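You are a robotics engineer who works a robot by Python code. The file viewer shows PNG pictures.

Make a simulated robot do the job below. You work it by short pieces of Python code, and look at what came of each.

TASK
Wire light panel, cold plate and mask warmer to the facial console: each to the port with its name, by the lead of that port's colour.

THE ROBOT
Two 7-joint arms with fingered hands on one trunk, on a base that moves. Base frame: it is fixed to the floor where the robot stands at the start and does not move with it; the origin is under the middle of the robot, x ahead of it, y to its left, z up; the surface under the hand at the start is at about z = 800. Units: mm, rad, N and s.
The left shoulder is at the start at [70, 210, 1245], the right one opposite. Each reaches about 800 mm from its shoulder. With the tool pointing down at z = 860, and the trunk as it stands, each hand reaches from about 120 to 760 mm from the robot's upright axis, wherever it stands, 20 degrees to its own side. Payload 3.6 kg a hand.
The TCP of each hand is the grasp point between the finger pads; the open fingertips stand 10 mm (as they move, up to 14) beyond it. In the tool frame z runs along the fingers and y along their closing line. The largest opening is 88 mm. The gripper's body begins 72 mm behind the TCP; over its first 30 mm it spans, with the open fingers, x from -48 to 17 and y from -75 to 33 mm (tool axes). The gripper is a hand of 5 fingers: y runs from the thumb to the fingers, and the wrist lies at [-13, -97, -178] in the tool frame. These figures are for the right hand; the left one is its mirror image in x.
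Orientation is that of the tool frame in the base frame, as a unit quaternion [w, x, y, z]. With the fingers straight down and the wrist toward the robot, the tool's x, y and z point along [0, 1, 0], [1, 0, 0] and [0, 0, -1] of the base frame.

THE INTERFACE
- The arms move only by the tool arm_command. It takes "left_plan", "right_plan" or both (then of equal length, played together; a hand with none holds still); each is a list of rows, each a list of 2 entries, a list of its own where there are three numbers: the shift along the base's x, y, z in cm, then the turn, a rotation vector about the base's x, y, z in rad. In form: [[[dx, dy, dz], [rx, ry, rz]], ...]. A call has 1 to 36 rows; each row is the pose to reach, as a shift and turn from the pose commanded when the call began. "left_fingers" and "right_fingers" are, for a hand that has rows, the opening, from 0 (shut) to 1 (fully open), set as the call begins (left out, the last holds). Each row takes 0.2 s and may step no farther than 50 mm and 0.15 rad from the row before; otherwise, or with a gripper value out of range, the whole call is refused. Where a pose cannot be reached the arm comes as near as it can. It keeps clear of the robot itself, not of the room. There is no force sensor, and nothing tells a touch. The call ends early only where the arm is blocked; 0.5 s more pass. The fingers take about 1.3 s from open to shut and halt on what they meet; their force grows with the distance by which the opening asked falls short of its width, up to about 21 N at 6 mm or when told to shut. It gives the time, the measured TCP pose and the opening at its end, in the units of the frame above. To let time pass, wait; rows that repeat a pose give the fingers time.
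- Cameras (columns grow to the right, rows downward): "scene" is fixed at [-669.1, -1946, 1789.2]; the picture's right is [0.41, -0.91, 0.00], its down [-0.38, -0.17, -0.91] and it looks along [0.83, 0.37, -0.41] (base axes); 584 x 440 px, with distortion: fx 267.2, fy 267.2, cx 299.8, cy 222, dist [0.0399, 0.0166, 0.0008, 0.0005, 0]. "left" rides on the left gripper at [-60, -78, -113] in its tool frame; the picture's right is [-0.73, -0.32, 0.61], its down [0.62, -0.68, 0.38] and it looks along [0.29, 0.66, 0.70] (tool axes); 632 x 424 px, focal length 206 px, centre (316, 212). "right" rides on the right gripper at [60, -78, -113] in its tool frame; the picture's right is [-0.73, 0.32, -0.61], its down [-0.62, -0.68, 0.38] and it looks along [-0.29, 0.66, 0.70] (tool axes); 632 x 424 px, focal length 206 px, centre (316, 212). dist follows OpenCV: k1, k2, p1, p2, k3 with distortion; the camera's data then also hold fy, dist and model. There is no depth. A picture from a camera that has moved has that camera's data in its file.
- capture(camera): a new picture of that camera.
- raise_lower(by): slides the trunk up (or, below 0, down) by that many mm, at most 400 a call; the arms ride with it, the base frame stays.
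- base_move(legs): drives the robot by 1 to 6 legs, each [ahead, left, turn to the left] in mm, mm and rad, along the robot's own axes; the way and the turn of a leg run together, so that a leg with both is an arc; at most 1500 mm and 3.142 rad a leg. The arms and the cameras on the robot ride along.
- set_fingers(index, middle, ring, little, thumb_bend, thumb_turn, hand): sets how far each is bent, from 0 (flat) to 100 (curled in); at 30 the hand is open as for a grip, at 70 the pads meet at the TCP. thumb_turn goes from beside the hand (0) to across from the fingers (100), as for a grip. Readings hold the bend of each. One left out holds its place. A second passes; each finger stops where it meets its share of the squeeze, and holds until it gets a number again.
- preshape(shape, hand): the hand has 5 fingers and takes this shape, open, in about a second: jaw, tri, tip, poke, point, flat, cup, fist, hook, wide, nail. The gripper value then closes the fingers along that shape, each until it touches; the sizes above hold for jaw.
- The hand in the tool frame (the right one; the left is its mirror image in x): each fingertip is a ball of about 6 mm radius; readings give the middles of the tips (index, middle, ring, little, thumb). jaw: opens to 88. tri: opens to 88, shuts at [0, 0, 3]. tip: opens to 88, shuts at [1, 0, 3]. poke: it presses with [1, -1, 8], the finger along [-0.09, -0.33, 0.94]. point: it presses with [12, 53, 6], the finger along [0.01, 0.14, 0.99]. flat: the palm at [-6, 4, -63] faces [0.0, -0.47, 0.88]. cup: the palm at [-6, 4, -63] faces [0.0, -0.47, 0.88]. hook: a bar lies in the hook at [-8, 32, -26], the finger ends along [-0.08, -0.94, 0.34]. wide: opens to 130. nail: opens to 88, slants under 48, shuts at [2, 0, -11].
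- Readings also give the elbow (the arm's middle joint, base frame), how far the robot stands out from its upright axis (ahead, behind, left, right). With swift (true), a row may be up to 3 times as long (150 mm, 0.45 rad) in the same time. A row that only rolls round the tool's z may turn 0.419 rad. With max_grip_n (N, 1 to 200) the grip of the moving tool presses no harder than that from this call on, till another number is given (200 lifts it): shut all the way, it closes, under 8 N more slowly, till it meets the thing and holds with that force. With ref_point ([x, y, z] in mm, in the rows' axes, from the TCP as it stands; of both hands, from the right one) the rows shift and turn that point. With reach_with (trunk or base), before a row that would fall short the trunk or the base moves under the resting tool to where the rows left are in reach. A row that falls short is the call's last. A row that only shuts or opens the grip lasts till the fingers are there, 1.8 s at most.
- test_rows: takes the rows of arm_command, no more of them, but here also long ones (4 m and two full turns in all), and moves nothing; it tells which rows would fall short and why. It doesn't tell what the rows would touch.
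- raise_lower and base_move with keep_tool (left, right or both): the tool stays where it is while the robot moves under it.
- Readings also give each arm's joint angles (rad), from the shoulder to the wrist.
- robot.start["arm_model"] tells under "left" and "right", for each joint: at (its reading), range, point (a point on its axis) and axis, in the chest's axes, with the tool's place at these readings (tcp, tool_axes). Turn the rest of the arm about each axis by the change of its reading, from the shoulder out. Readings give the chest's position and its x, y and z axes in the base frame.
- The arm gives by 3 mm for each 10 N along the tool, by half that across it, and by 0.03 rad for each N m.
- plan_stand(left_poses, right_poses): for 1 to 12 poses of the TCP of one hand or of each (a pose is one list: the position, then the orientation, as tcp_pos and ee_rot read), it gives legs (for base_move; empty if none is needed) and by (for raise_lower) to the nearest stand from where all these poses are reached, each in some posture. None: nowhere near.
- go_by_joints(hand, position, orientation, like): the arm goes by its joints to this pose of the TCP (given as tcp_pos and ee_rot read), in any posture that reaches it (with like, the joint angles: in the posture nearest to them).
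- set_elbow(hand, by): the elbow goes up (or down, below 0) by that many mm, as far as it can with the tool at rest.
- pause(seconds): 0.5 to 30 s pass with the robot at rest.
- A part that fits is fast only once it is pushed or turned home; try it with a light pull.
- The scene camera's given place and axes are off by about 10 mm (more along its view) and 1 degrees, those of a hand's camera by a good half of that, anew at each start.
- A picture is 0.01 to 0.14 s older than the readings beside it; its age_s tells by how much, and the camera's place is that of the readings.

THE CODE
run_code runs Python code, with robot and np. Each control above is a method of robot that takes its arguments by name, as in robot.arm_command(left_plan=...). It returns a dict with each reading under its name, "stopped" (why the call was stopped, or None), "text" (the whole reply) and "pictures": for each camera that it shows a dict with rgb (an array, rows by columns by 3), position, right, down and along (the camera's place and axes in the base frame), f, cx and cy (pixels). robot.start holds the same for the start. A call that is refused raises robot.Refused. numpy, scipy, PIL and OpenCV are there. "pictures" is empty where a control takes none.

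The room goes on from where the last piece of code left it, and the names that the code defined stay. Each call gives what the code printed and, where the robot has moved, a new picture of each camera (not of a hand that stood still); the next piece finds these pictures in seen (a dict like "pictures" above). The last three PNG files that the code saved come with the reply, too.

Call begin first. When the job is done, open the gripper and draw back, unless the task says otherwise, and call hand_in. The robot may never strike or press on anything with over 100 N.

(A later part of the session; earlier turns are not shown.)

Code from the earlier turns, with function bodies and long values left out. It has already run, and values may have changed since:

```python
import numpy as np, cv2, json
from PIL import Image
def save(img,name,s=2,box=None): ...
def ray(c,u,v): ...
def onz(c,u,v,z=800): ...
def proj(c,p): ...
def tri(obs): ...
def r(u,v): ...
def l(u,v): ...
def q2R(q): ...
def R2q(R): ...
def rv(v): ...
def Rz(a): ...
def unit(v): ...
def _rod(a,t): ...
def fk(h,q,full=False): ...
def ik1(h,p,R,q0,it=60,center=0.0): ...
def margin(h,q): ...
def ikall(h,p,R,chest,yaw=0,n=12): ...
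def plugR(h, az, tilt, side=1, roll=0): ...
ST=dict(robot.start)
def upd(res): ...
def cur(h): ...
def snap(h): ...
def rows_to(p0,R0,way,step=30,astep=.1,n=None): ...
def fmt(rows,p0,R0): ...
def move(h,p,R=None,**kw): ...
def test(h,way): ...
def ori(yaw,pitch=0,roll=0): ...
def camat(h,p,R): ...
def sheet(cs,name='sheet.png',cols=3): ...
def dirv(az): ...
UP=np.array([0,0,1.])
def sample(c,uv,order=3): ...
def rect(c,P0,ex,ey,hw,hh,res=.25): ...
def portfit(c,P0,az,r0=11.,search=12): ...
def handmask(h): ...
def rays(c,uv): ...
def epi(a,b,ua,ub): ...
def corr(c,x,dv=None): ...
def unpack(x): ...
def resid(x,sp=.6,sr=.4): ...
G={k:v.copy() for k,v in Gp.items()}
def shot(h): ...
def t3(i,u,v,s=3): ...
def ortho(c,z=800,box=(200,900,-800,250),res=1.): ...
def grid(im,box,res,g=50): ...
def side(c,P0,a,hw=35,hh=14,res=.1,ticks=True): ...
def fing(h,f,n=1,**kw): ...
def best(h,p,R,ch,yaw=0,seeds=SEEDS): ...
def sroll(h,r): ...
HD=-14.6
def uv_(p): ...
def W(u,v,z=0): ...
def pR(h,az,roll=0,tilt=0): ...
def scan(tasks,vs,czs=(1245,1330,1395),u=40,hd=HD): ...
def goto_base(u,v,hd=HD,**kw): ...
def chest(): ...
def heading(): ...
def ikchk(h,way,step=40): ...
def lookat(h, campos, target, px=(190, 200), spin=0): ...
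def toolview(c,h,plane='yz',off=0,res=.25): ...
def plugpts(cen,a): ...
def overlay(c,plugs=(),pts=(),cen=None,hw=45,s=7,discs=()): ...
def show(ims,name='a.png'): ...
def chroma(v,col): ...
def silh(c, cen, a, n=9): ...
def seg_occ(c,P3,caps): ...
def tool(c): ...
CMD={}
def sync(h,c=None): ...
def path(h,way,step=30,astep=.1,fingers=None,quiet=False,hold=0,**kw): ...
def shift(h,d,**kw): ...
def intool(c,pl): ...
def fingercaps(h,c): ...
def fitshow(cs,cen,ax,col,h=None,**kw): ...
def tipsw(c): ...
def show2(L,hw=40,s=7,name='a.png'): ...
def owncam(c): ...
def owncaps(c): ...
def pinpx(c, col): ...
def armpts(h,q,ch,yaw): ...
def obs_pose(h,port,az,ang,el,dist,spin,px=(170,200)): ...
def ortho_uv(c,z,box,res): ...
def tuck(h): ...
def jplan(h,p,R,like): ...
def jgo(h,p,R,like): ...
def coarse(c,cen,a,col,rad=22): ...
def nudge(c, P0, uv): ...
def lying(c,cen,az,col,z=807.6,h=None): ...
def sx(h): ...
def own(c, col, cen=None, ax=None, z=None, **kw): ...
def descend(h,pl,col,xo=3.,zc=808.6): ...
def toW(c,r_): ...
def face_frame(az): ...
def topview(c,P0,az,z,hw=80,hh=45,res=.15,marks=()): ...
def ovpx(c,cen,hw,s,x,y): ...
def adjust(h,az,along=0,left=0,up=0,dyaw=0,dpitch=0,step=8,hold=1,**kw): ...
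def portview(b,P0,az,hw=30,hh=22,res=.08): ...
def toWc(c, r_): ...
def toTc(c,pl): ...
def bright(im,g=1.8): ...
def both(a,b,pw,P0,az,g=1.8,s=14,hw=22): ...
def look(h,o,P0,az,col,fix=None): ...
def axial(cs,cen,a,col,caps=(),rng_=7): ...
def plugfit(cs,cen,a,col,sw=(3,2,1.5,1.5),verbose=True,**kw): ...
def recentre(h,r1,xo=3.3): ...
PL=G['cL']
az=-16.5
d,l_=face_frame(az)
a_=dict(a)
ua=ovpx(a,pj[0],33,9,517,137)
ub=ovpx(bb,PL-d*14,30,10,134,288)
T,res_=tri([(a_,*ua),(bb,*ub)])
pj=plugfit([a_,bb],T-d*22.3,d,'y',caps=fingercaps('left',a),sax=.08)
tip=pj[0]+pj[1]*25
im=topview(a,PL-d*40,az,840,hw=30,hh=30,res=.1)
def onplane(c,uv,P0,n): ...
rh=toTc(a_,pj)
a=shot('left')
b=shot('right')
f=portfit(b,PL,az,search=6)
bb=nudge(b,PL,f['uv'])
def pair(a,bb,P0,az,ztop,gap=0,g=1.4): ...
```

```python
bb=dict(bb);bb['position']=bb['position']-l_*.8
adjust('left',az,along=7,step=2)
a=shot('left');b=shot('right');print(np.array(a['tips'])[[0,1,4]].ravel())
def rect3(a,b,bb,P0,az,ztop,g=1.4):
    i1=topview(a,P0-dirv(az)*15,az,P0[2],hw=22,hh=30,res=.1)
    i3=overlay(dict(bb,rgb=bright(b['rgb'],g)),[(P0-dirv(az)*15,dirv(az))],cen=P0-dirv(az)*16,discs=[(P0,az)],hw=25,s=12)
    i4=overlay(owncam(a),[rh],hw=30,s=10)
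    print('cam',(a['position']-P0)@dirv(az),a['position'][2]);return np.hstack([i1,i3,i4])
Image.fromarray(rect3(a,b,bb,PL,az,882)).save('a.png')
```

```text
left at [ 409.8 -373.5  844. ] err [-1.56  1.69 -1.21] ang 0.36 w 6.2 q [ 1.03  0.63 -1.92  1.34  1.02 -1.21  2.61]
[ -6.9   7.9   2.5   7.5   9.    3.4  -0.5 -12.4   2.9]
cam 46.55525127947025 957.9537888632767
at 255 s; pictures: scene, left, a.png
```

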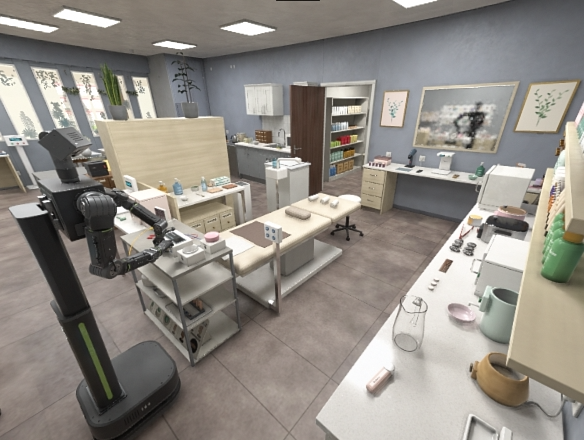

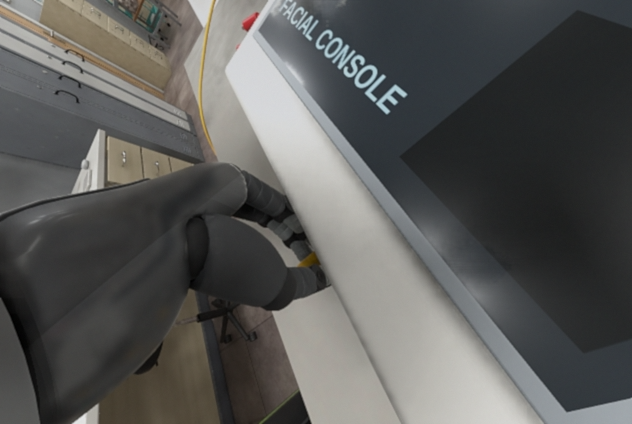

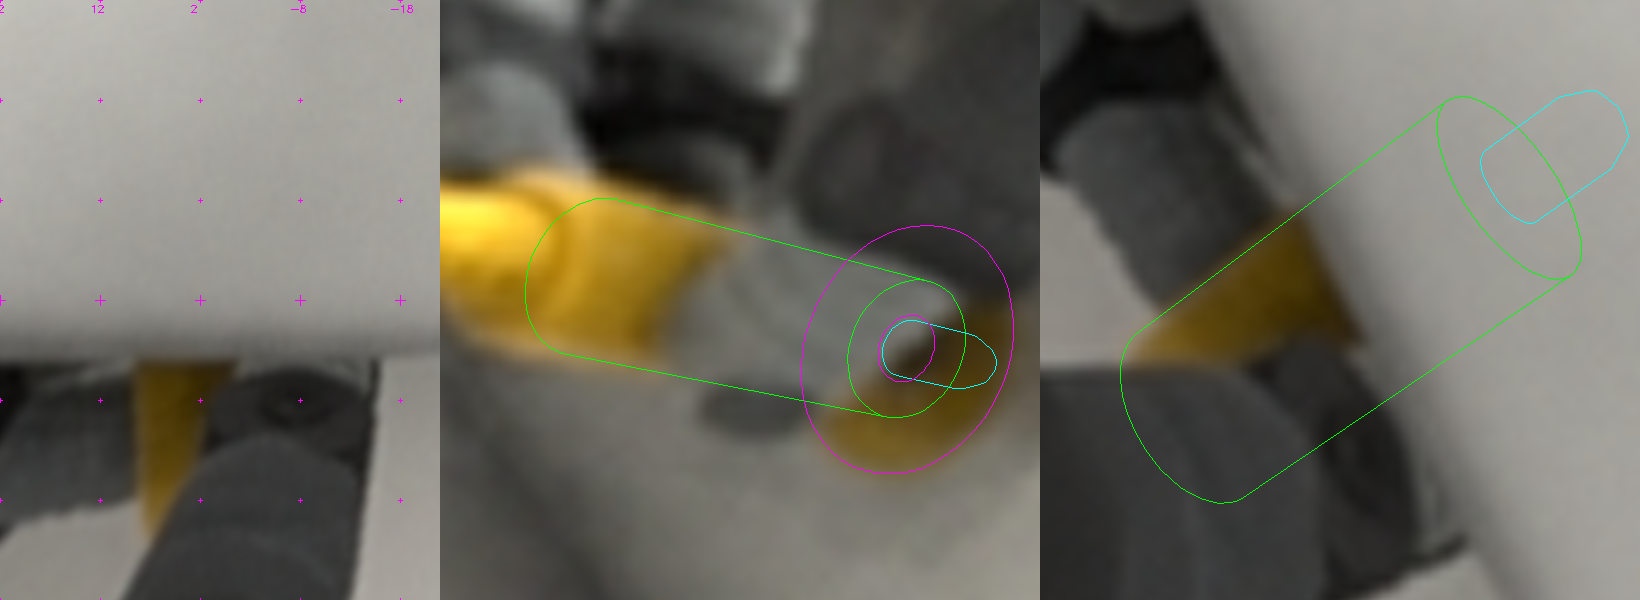

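```python
fing('left',0,n=2,max_grip_n=16)
adjust('left',az,along=6,step=1.5)
a=shot('left');b=shot('right');print(np.array(a['tips'])[[0,1,4]].ravel());i0=rect3(a,b,bb,PL,az,882)
adjust('left',az,along=3,step=1.5)
a=shot('left');b=shot('right');print(np.array(a['tips'])[[0,1,4]].ravel());i1=rect3(a,b,bb,PL,az,882)
Image.fromarray(np.vstack([i0,i1])).save('a.png')
```

```text
left at [ 415.  -373.6  843.8] err [-2.12  3.3  -1.41] ang 0.37 w 5.3 q [ 1.03  0.62 -1.92  1.32  1.03 -1.21  2.59]
[ -7.6   8.8   3.3   6.    8.    3.7  -0.1 -12.2   2.7]
cam 49.410620770619374 958.5549678110337
left at [ 415.4 -375.5  841.7] err [-4.59  2.25 -3.51] ang 0.29 w 5.9 q [ 1.03  0.61 -1.92  1.3   1.03 -1.21  2.58]
[ -7.6   8.8   3.3   6.2   9.1   3.   -0.1 -12.2   2.7]
cam 51.96686616472105 956.6666293195121
at 258 s; pictures: scene, left, a.png
```

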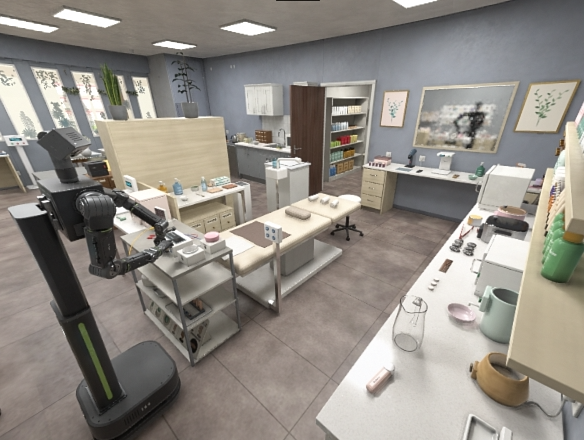

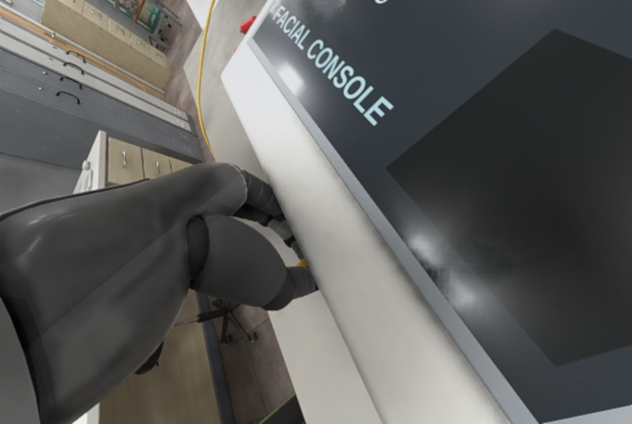

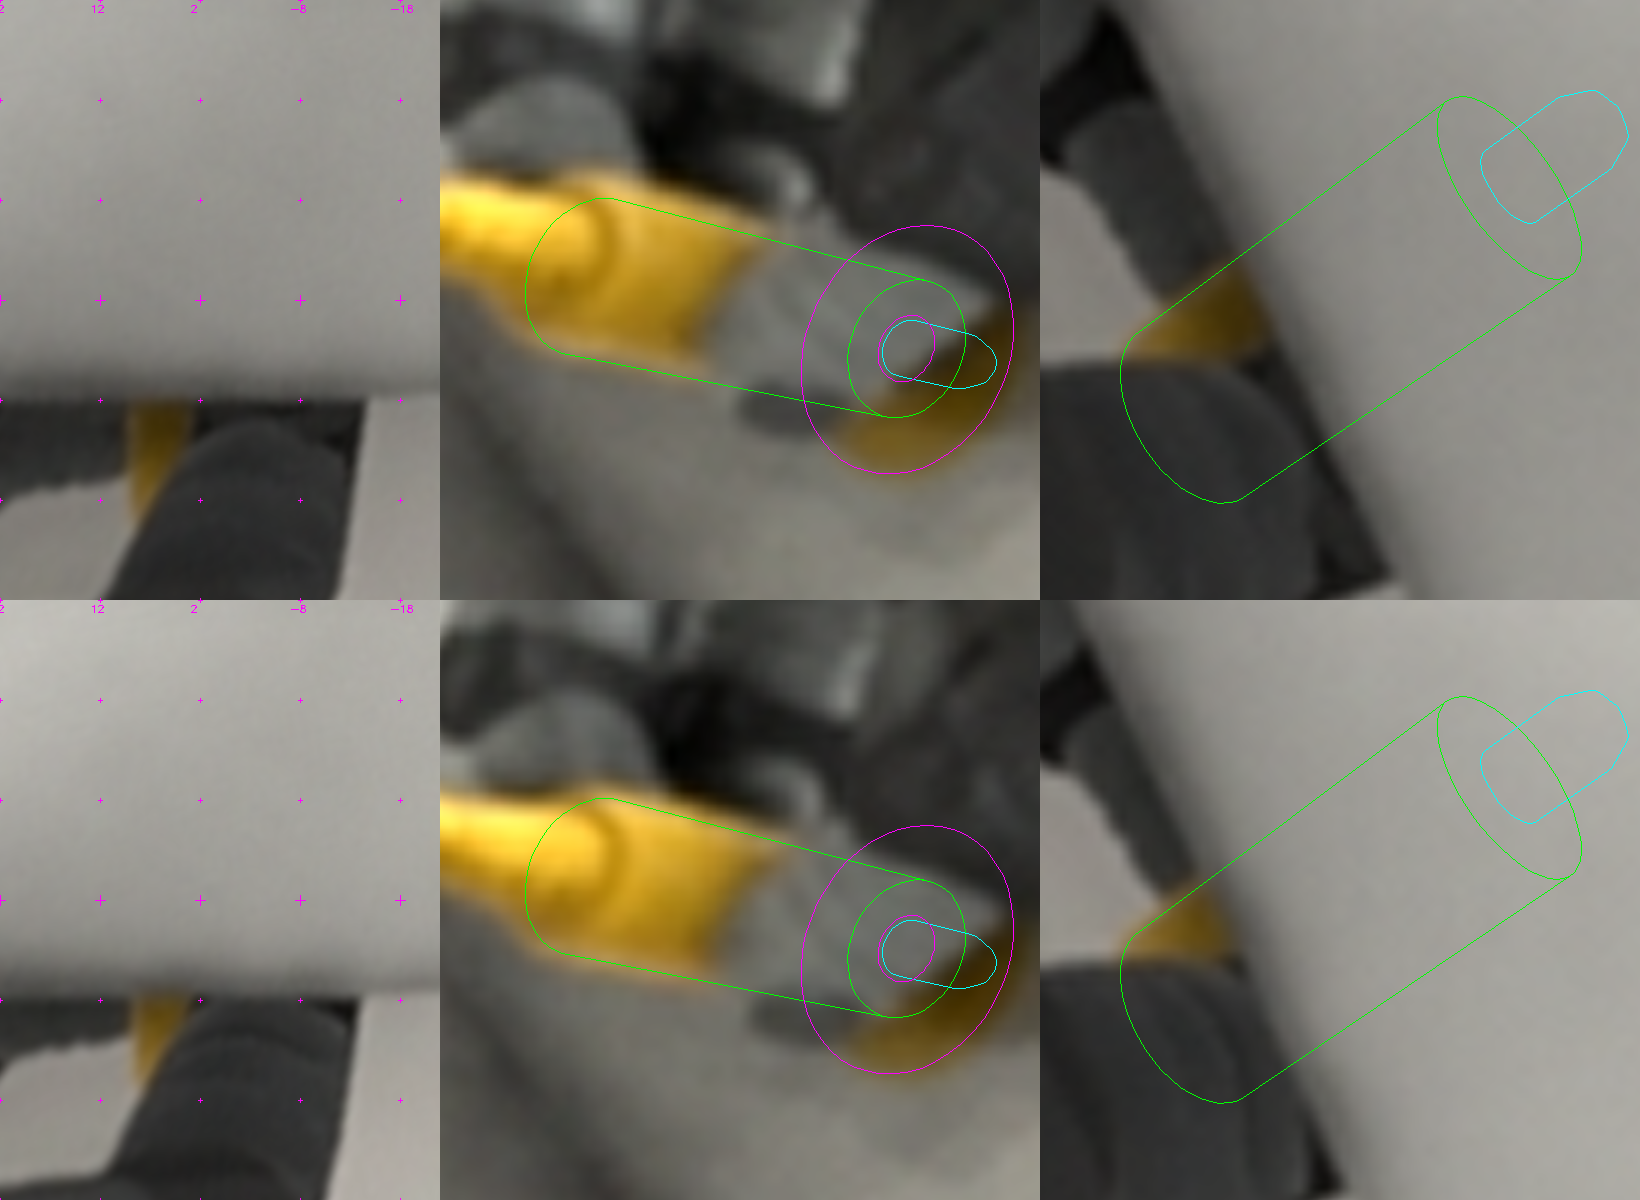

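```python
adjust('left',az,along=2.5,step=1.3)
a=shot('left');b=shot('right');print(np.array(a['tips'])[[0,1,4]].ravel());i2=rect3(a,b,bb,PL,az,882)
Image.fromarray(np.vstack([i1,i2])).save('a.png')
```

```text
left at [ 417.4 -374.4  844.1] err [-4.99  4.06 -1.11] ang 0.38 w 6.0 q [ 1.03  0.61 -1.91  1.29  1.03 -1.21  2.57]
[ -7.6   8.8   3.3   7.6   9.    2.7   2.1 -12.    3.2]
cam 52.49923384549327 957.7597950255251
at 259 s; pictures: scene, a.png
```

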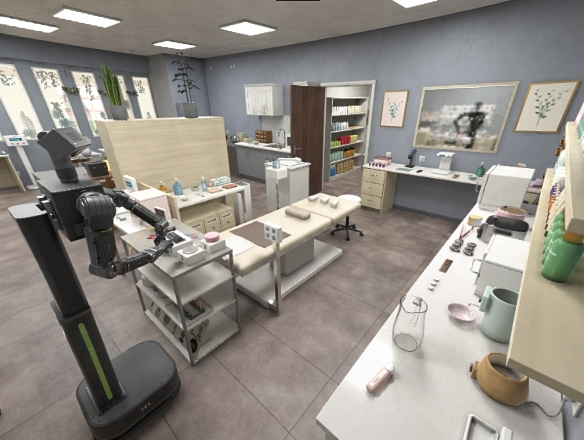

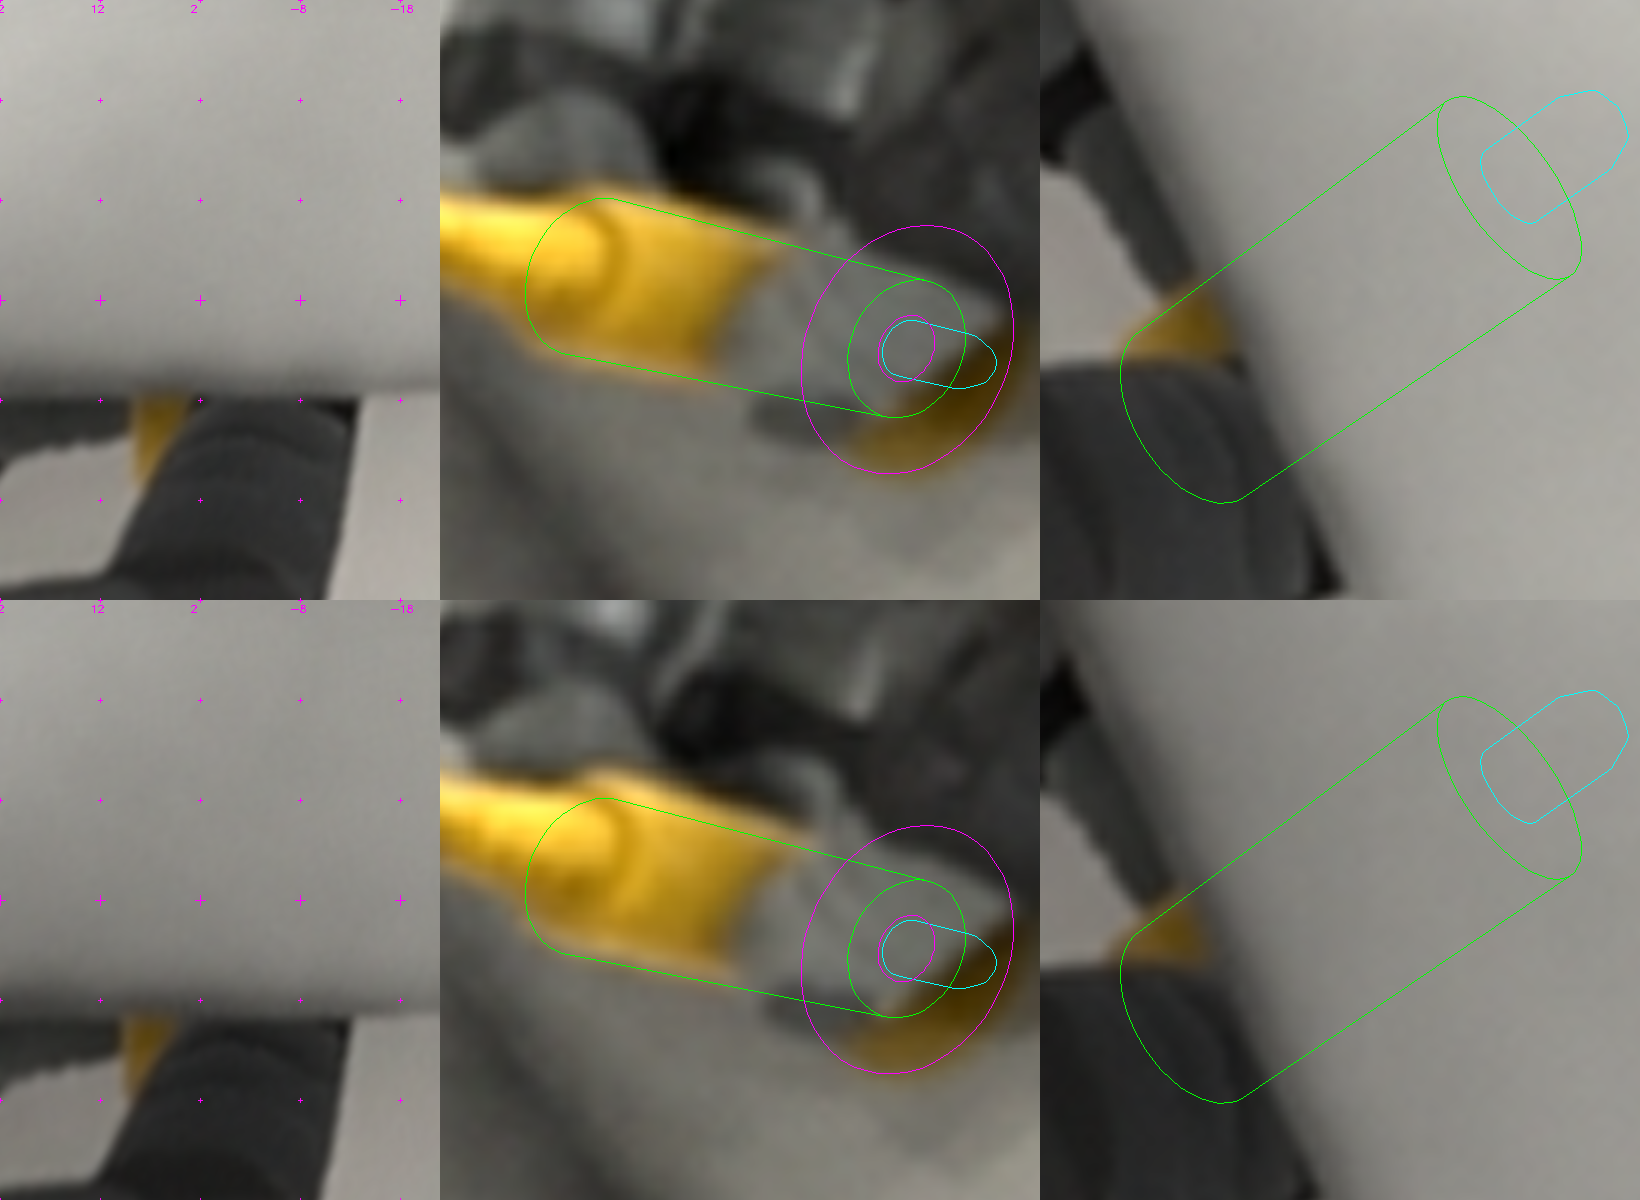

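```python
adjust('left',az,along=2,up=-.7,left=-.7,step=1.3)
a=shot('left');b=shot('right');print(np.array(a['tips'])[[0,1,4]].ravel());i3=rect3(a,b,bb,PL,az,882)
Image.fromarray(np.vstack([i2,i3])).save('a.png')
```

```text
left at [ 420.6 -376.6  842.8] err [-3.51  3.1  -1.71] ang 0.32 w 6.1 q [ 1.03  0.61 -1.91  1.28  1.04 -1.21  2.57]
[ -6.2   7.8   2.8   7.6   9.    2.7   1.6 -12.    2.6]
cam 55.249052636025006 958.8667861941625
at 260 s; pictures: scene, a.png
```

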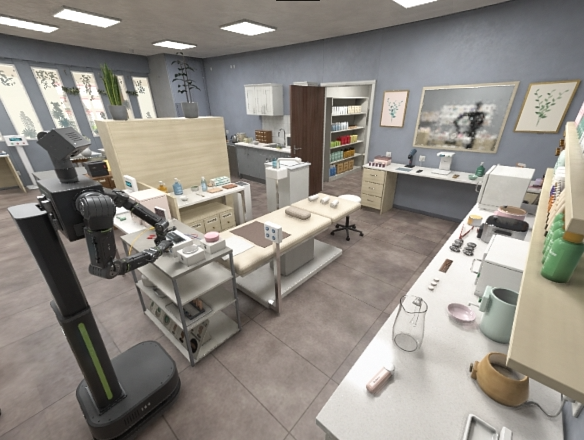

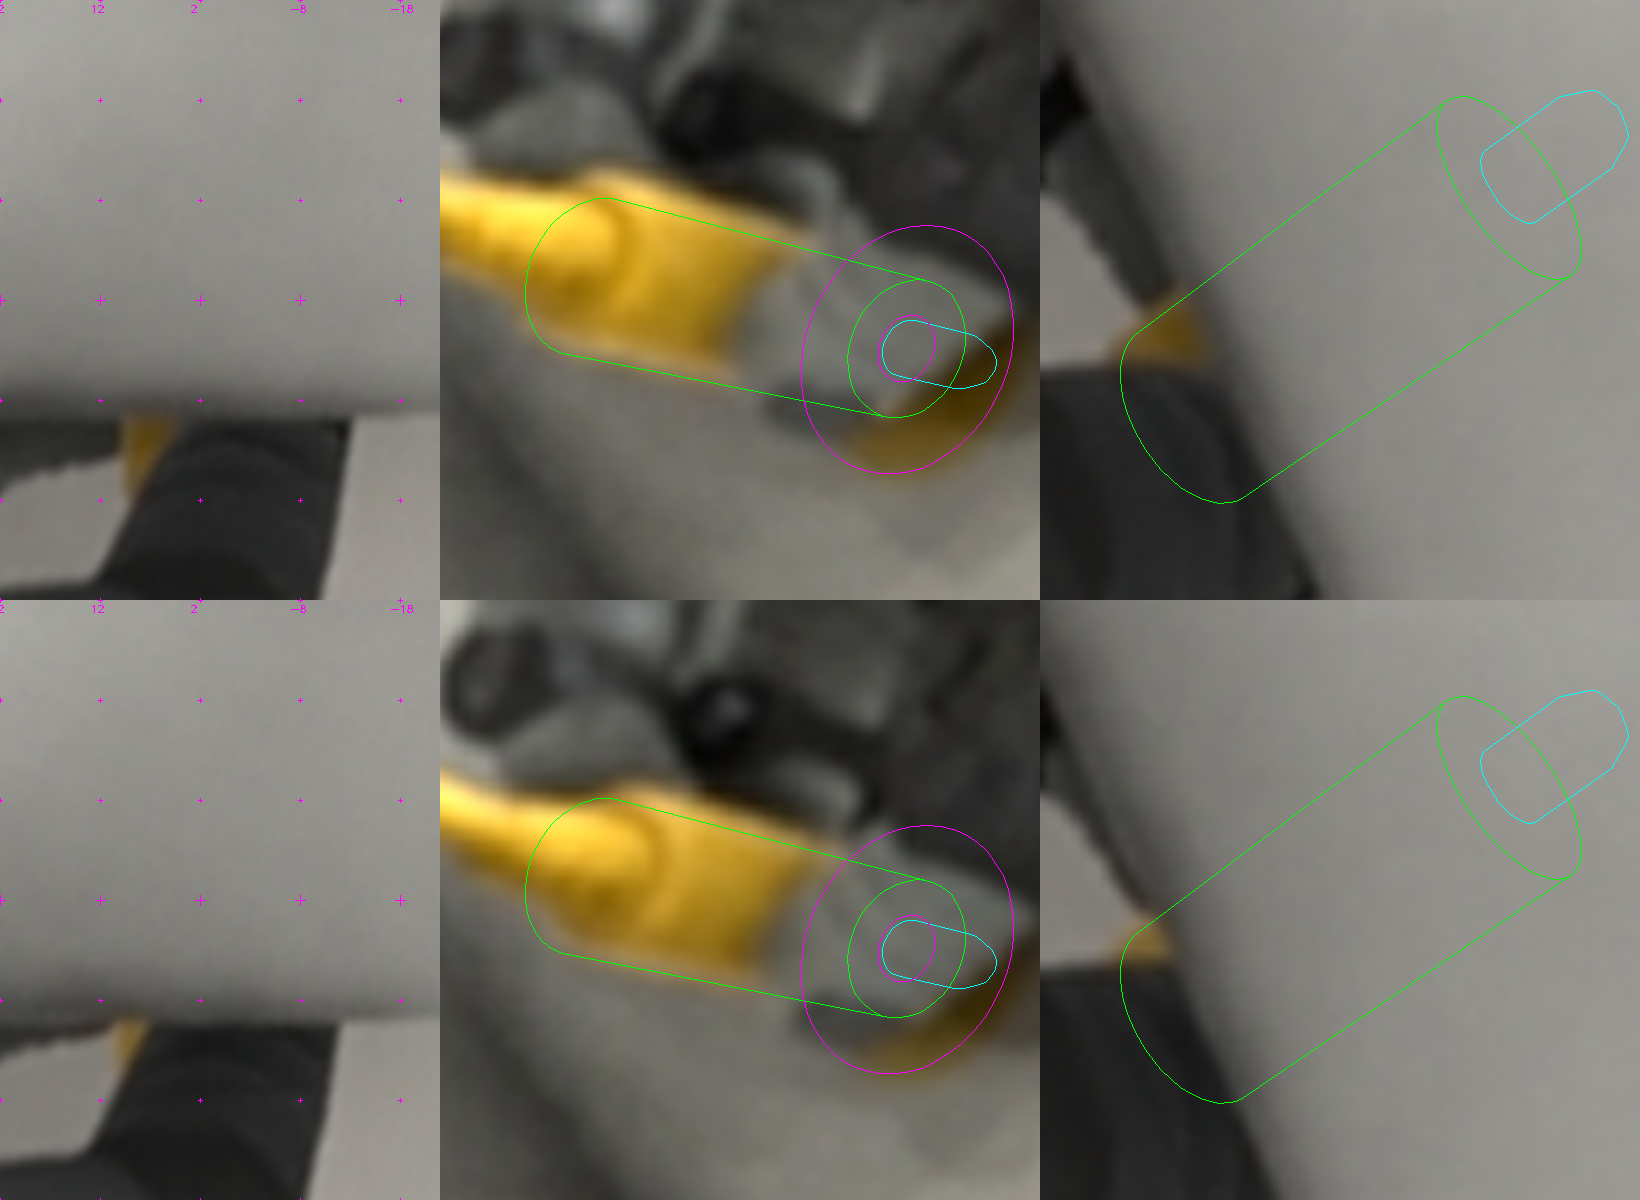

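```python
def release(h,az,back=3.5):
    d,l_=face_frame(az)
    adjust(h,az,along=-back,quiet=True);fing(h,.3);p,R=CMD[h]
    path(h,[(p-d*3,R),(p-d*6-R[:,2]*32,R),(p-d*25-R[:,2]*45,R)],step=12,hold=1)
release('left',az)
a=shot('left');b=shot('right')
def seated(b,P0,az,g=1.3):
    b=dict(b,rgb=bright(b['rgb'],g))
    return np.hstack([overlay(b,[(P0-dirv(az)*15,dirv(az))],cen=P0-dirv(az)*16,discs=[(P0,az)],hw=25,s=12),portview(b,P0,az,hw=30,hh=30,res=.1)])
show([seated(dict(bb,rgb=b['rgb']),PL,az),topview(a,PL-d*15,az,841,hw=22,hh=30,res=.1)])
```

```text
left at [ 401.5 -358.2  887.5] err [-0.66  2.8  -0.41] ang 0.19 w 27.2 q [ 1.11  0.76 -1.93  1.56  1.01 -1.29  2.65]
  sight: per mm gap the tip shows right -0.96, down 0.57
at 264 s; pictures: scene, left, a.png
```

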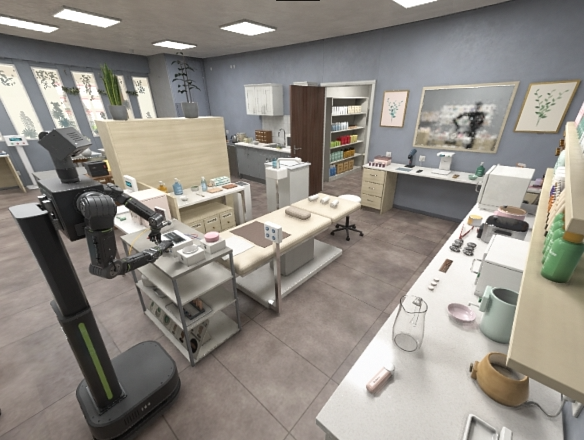

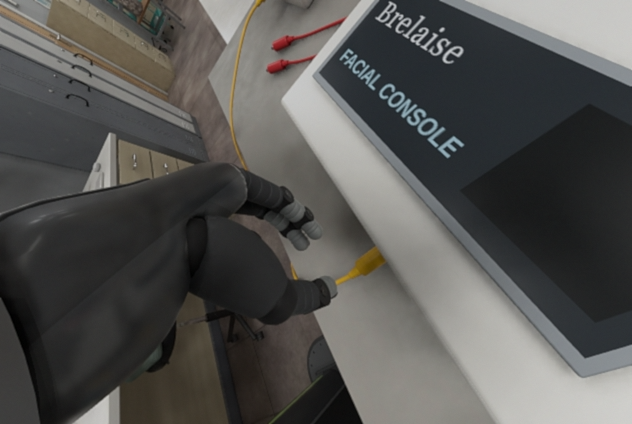

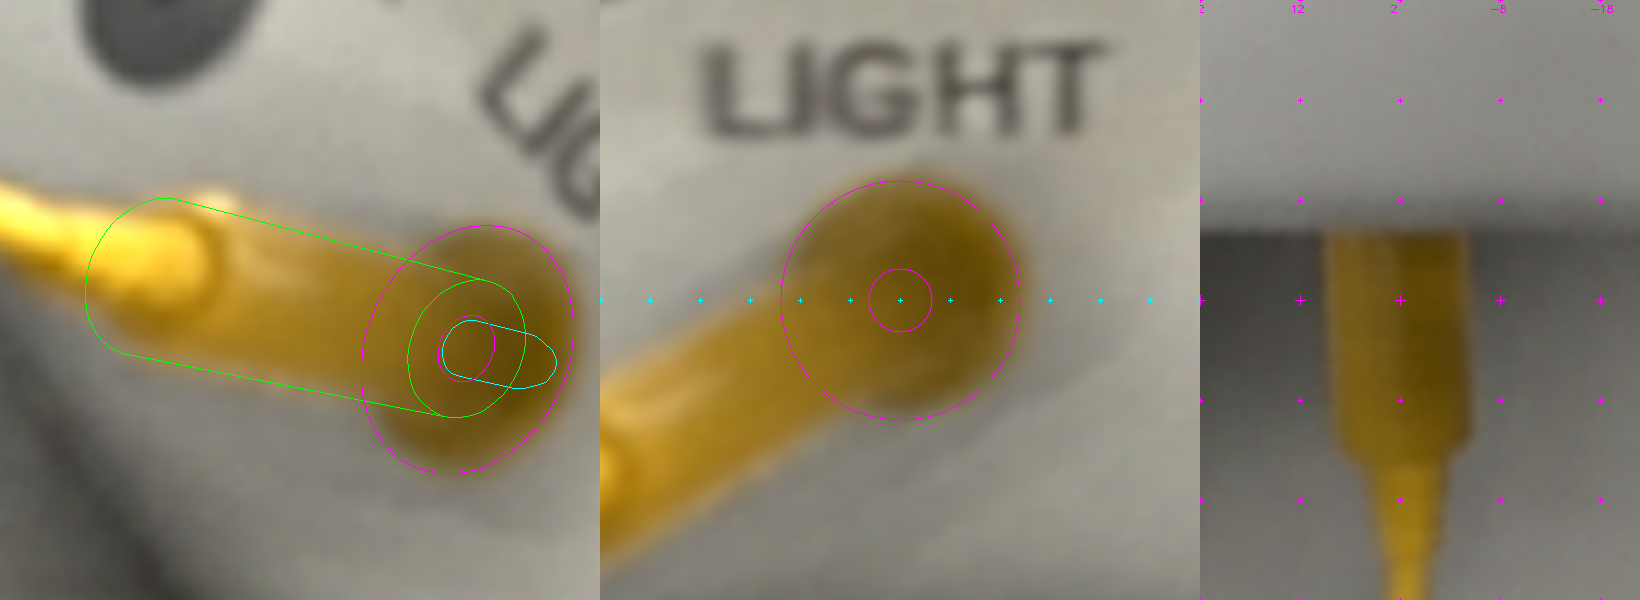

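```python
p,R=CMD['left'];move('left',p-d*45+UP*5,pR('left',az-15,22),step=20,hold=1)
a=shot('left');print((a['position']-PL)@d)
show([topview(dict(a,rgb=bright(a['rgb'],1.4)),PL-d*15,az,841,hw=35,hh=30,res=.1)])
```

```text
left at [ 358.  -348.4  892.1] err [-1.01 -0.18 -0.81] ang 0.27 w 27.2 q [ 1.13  0.94 -2.01  1.82  0.82 -1.11  2.53]
-29.785087886728945
at 266 s; pictures: scene, left, a.png
```

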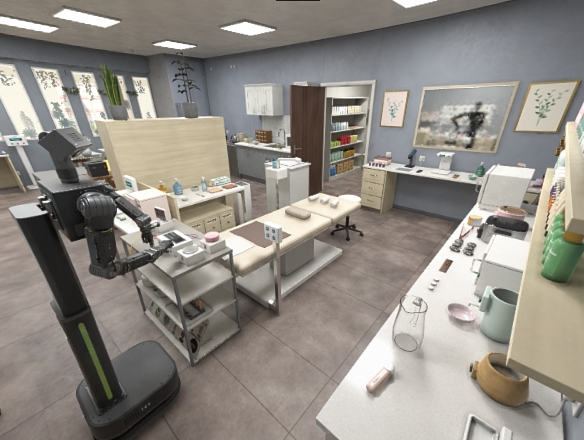

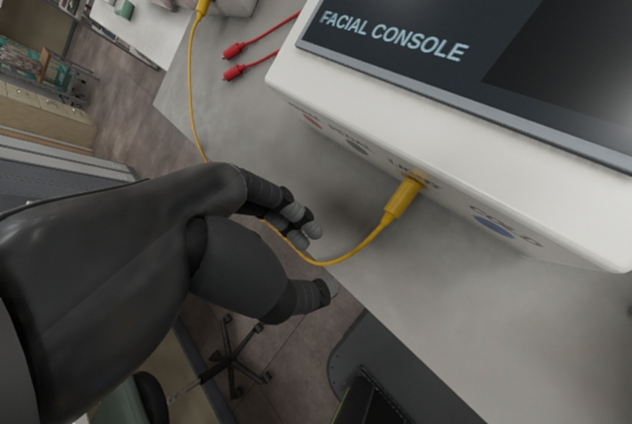

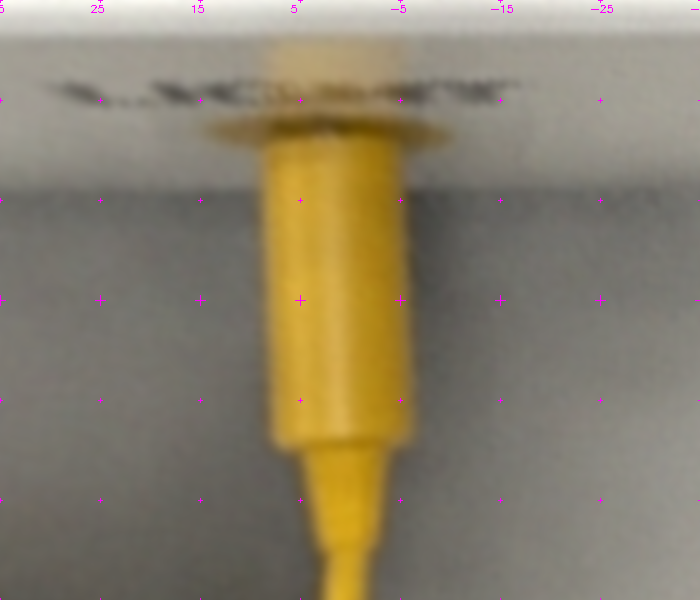

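```python
R=pR('left',az,15);oc=owncam(a)['position']
move('left',PL+d*0.5+l_*-25+UP*140-R@oc,R,step=20,hold=1)
a=shot('left');print((a['position']-PL)@d,cur('left')[0])
show([topview(dict(a,rgb=bright(a['rgb'],1.6)),PL-d*15,az,841,hw=25,hh=30,res=.06)])
```

```text
left at [ 378.4 -352.3  861.1] err [-0.22 -0.5  -1.3 ] ang 0.11 w 27.2 q [ 1.04  0.79 -1.96  1.62  0.86 -1.23  2.75]
0.4026524808050557 [ 378.4 -352.3  861.1]
at 267 s; pictures: scene, left, a.png
```

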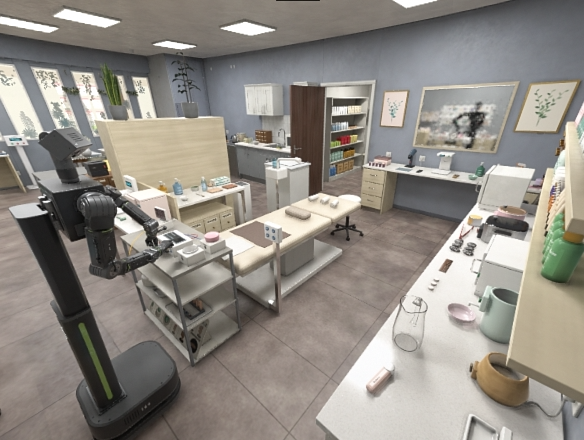

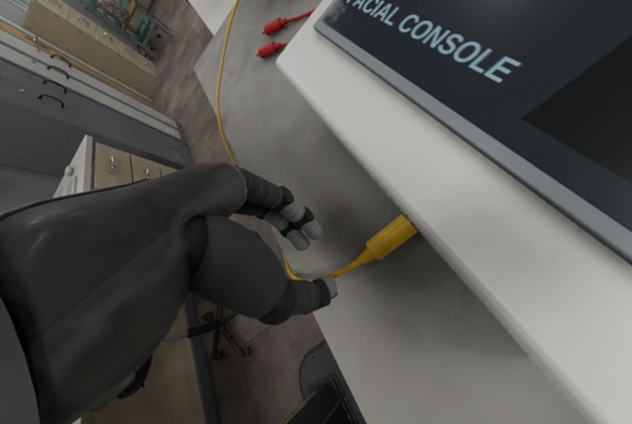

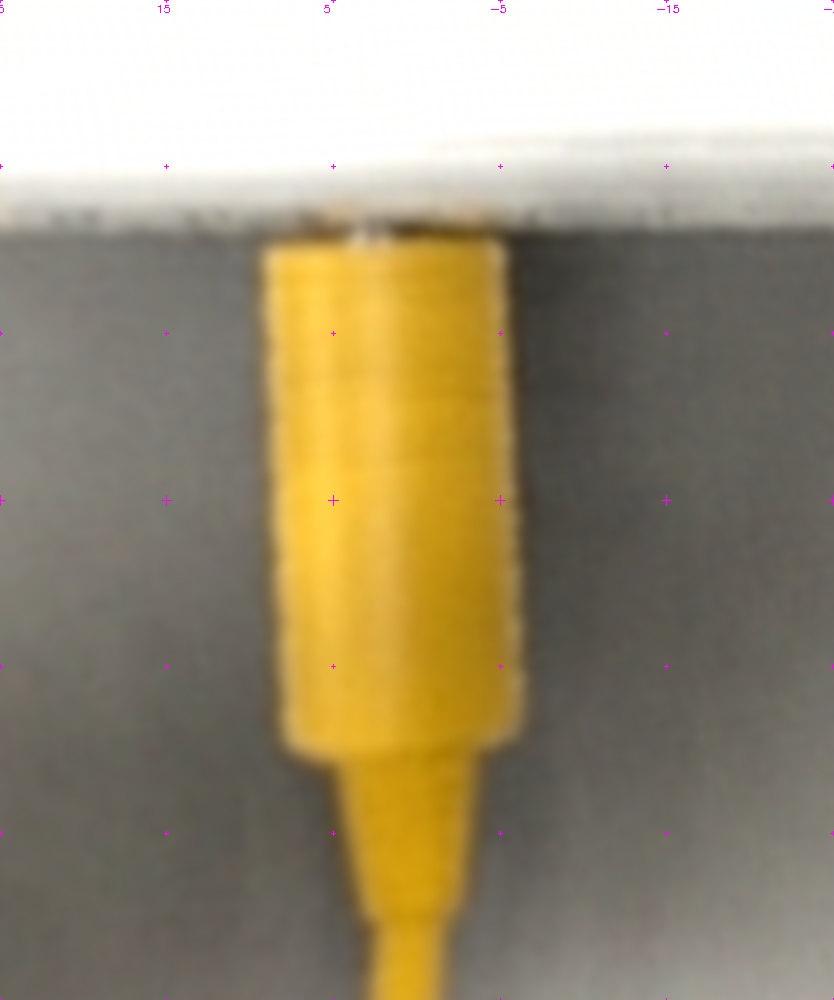

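```python
i_before=topview(dict(a,rgb=bright(a['rgb'],1.6)),PL-d*15,az,841,hw=15,hh=22,res=.06)
pv,Rv=CMD['left']
cen=PL-d*14.6+l_*1.3;R=pR('left',az,15);g=cen-R@np.array([-4.3,-1.3,1.8])+np.array([.5,.2,1.0])
path('left',[(g-R[:,2]*22,R),(g,R)],step=10,hold=1)
fing('left',0,n=2,max_grip_n=2);b1=shot('right')
adjust('left',az,along=-4,step=1.5);b2=shot('right')
adjust('left',az,along=4,step=1.5,quiet=True)
fing('left',0,n=2,max_grip_n=16);b3=shot('right')
adjust('left',az,along=6.5,step=1.3);b4=shot('right');print(np.array(ST['left_fingertips'])[[0,1,4]].ravel())
release('left',az,back=5.5)
move('left',pv,Rv,step=15,hold=1);a=shot('left');b5=shot('right')
show([i_before,topview(dict(a,rgb=bright(a['rgb'],1.6)),PL-d*15,az,841,hw=15,hh=22,res=.06)])
show([overlay(dict(bb,rgb=bright(c['rgb'],1.3)),[(PL-d*15,d)],cen=PL-d*16,discs=[(PL,az)],hw=25,s=7) for c in (b1,b2,b3,b4,b5)],'b.png')
```

```text
left at [ 417.  -374.4  845.1] err [0.43 0.69 1.4 ] ang 0.18 w 27.2 q [ 1.03  0.65 -1.93  1.38  0.93 -1.18  2.64]
left at [ 414.7 -372.2  842.5] err [ 1.97  1.75 -1.2 ] ang 0.13 w 11.6 q [ 1.02  0.66 -1.93  1.4   0.92 -1.18  2.65]
left at [ 419.6 -373.6  843.3] err [-3.2   3.34 -0.4 ] ang 0.38 w 7.9 q [ 1.02  0.64 -1.92  1.35  0.94 -1.17  2.62]
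[ -7.    7.9   2.2   5.9   7.6   3.3   3.4 -12.3   3. ]
left at [ 398.5 -355.5  886. ] err [ 1.64  1.61 -1.17] ang 0.11 w 26.2 q [ 1.09  0.8  -1.94  1.62  0.91 -1.26  2.69]
left at [ 380.4 -350.   860.6] err [ 1.78  1.8  -1.8 ] ang 0.19 w 26.2 q [ 1.05  0.78 -1.98  1.6   0.86 -1.21  2.75]
at 281 s; pictures: scene, a.png, b.png
```

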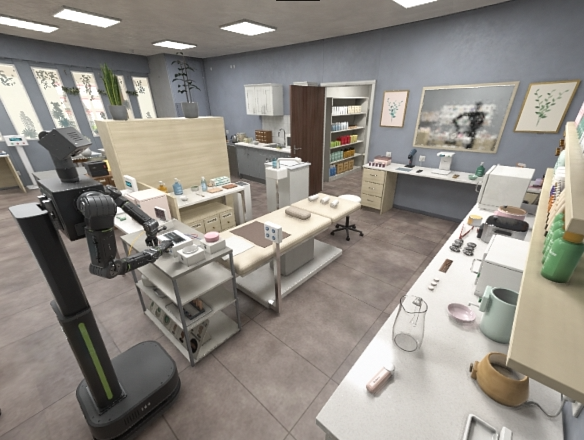

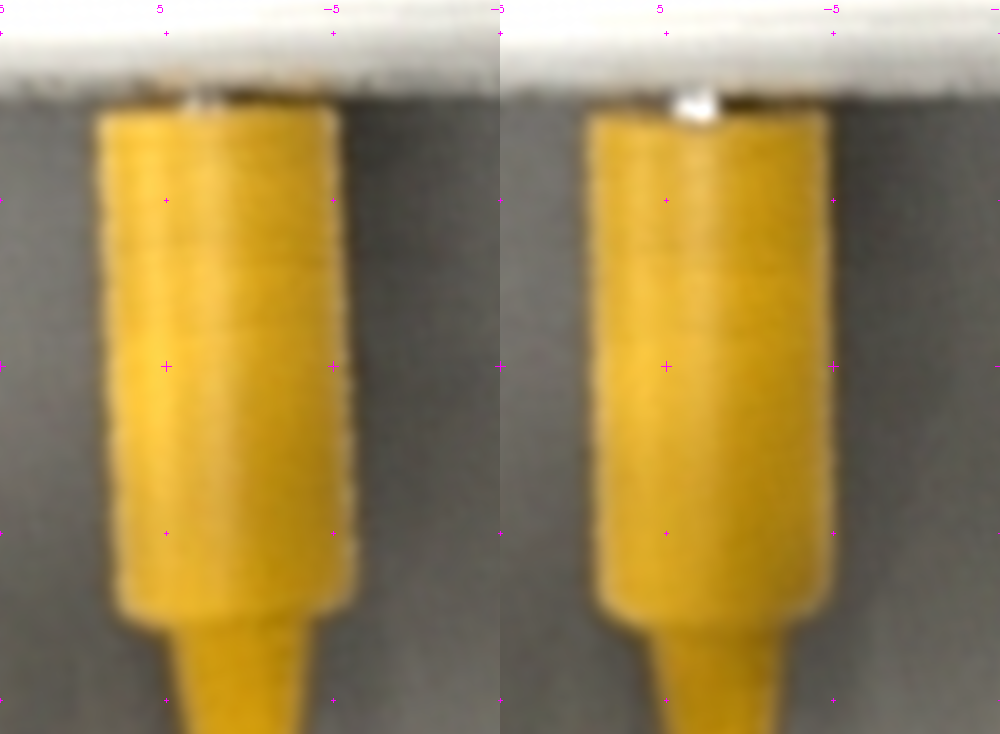

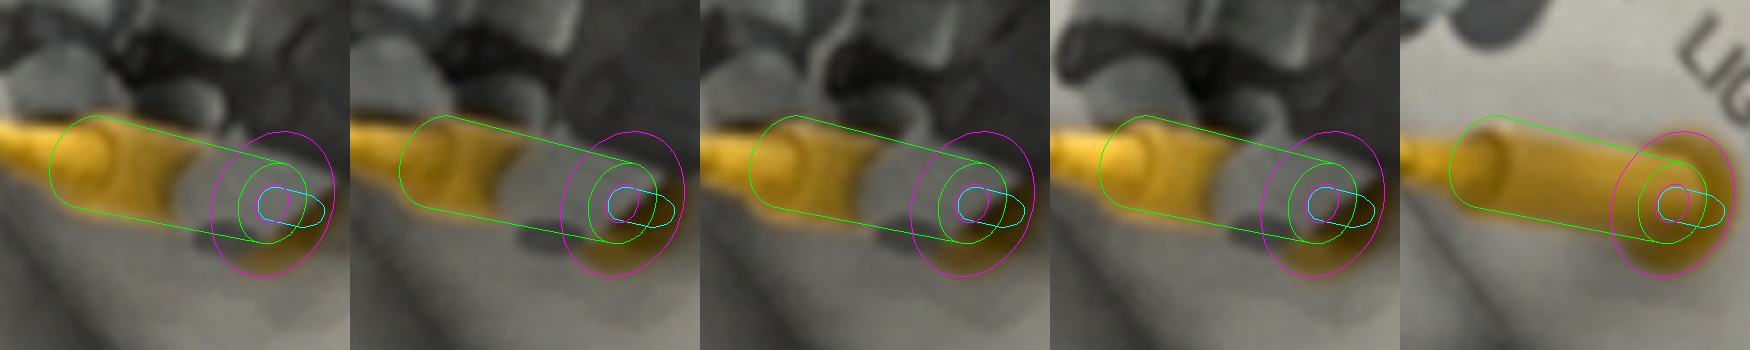

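```python
move('right',W(380,-760,1010),ori(HD,25,0),step=45,astep=.14)
way=[(CMD['left'][0]+UP*75,pR('left',az-20,28)),(W(590,-400,945),pR('left',az-10,30))]
print(ikchk('left',way));path('left',way,step=30,hold=1)
a=shot('left');print(uv_(a['position']))
show([topview(a,G['warm']-dirv(-15.3)*30,-15.3,z,hw=100,hh=70,res=.25) for z in (872,802)])
```

```text
right at [ 175.2 -832.8 1007.8] err [-0.96 -1.55 -2.2 ] ang 0.2 w 24.7 q [-0.79  0.19  0.09  2.37  0.08 -0.51  0.13]
(np.float64(0.0), np.float64(0.21), array([ 1.21,  0.43, -1.79,  1.22,  1.26, -1.2 ,  2.3 ]))
left at [ 471.  -536.3  944.9] err [ 0.88 -0.5  -0.1 ] ang 0.37 w 26.1 q [ 1.22  0.43 -1.79  1.23  1.27 -1.21  2.29]
[ 650.07 -419.11 1069.79]
at 286 s; pictures: scene, right, left, a.png
```

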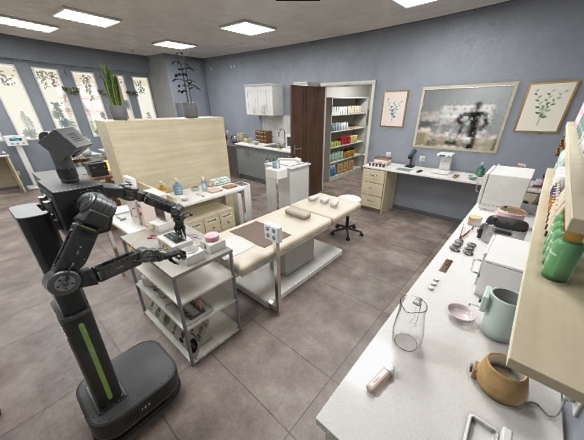

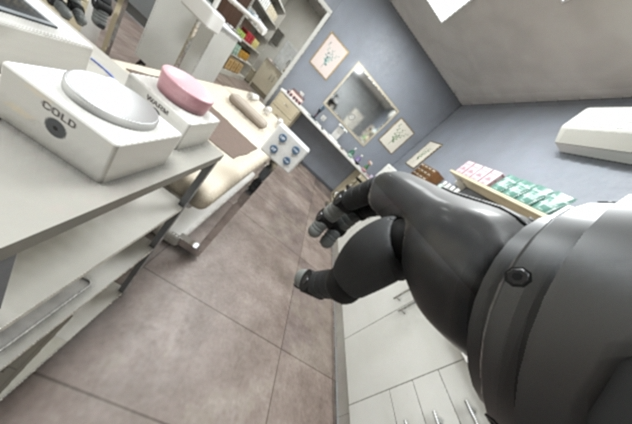

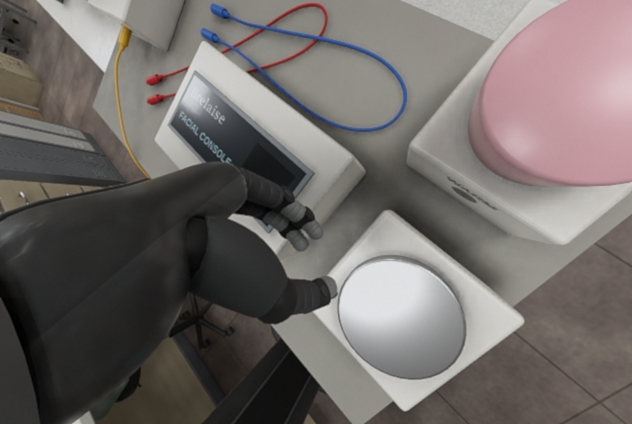

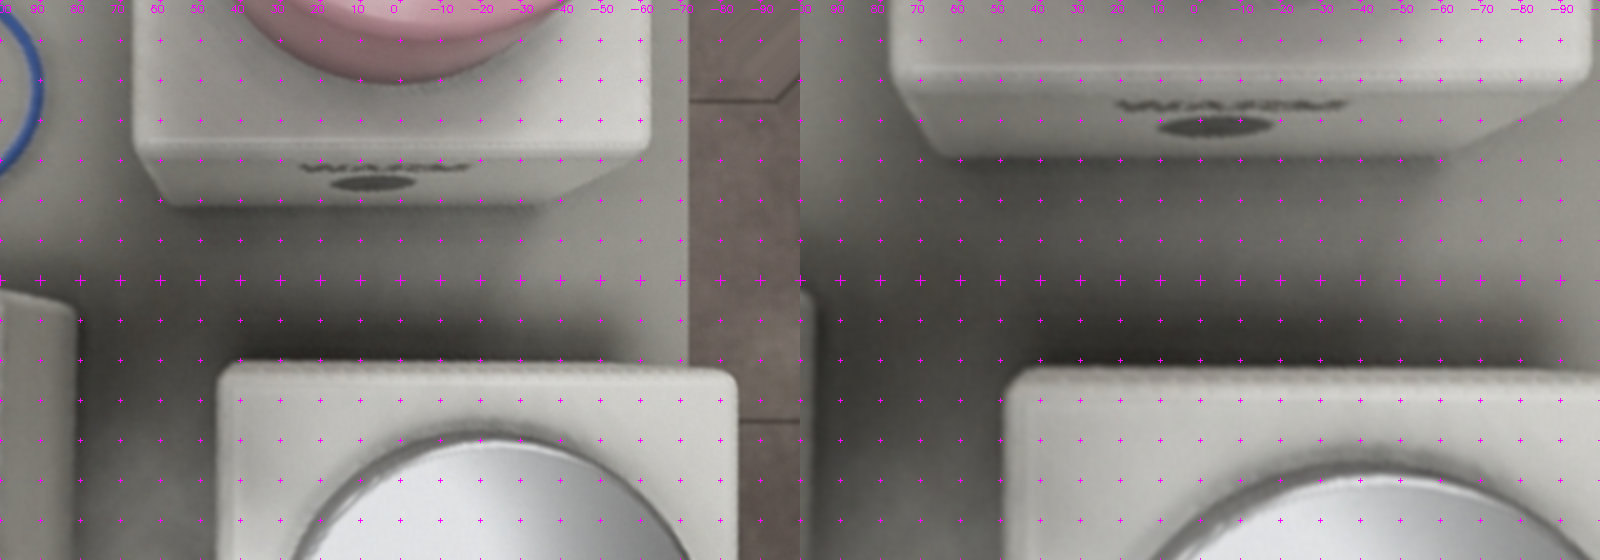

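```python
a_gap=a
way=[(W(560,-430,1010),pR('left',-60,25)),(W(560,-470,1020),pR('left',-105.5,0))]
print(ikchk('left',way));path('left',way,step=35,astep=.14)
upd(robot.preshape(shape='jaw',hand='left'))
upd(robot.set_fingers(index=55,middle=55,ring=55,little=55,thumb_bend=15,thumb_turn=0,hand='left'));print(ST['left_fingertips'])
upd(robot.raise_lower(by=-70));CMD.clear();print(uv_(cur('left')[0]),uv_(cur('right')[0]),chest())
```

```text
(np.float64(0.0), np.float64(0.21), array([ 1.31,  0.48, -1.86,  1.8 ,  0.54, -1.21,  1.65]))
left at [ 421.5 -595.2 1018.4] err [-1.94  0.78 -1.6 ] ang 0.16 w 26.1 q [ 1.49  0.41 -2.11  1.81  0.6  -1.1   1.84]
[[-5.3, 30.7, 5.1], [8.5, 22.0, 2.5], [23.4, 23.5, -0.3], [39.5, 34.9, -10.1], [-34.3, -58.9, -8.3]]
[ 556.61 -469.87  948.7 ] [ 377.57 -761.62  938.4 ] [ -81.1 -513.4 1317.4]
at 293 s; pictures: scene, right, left
```

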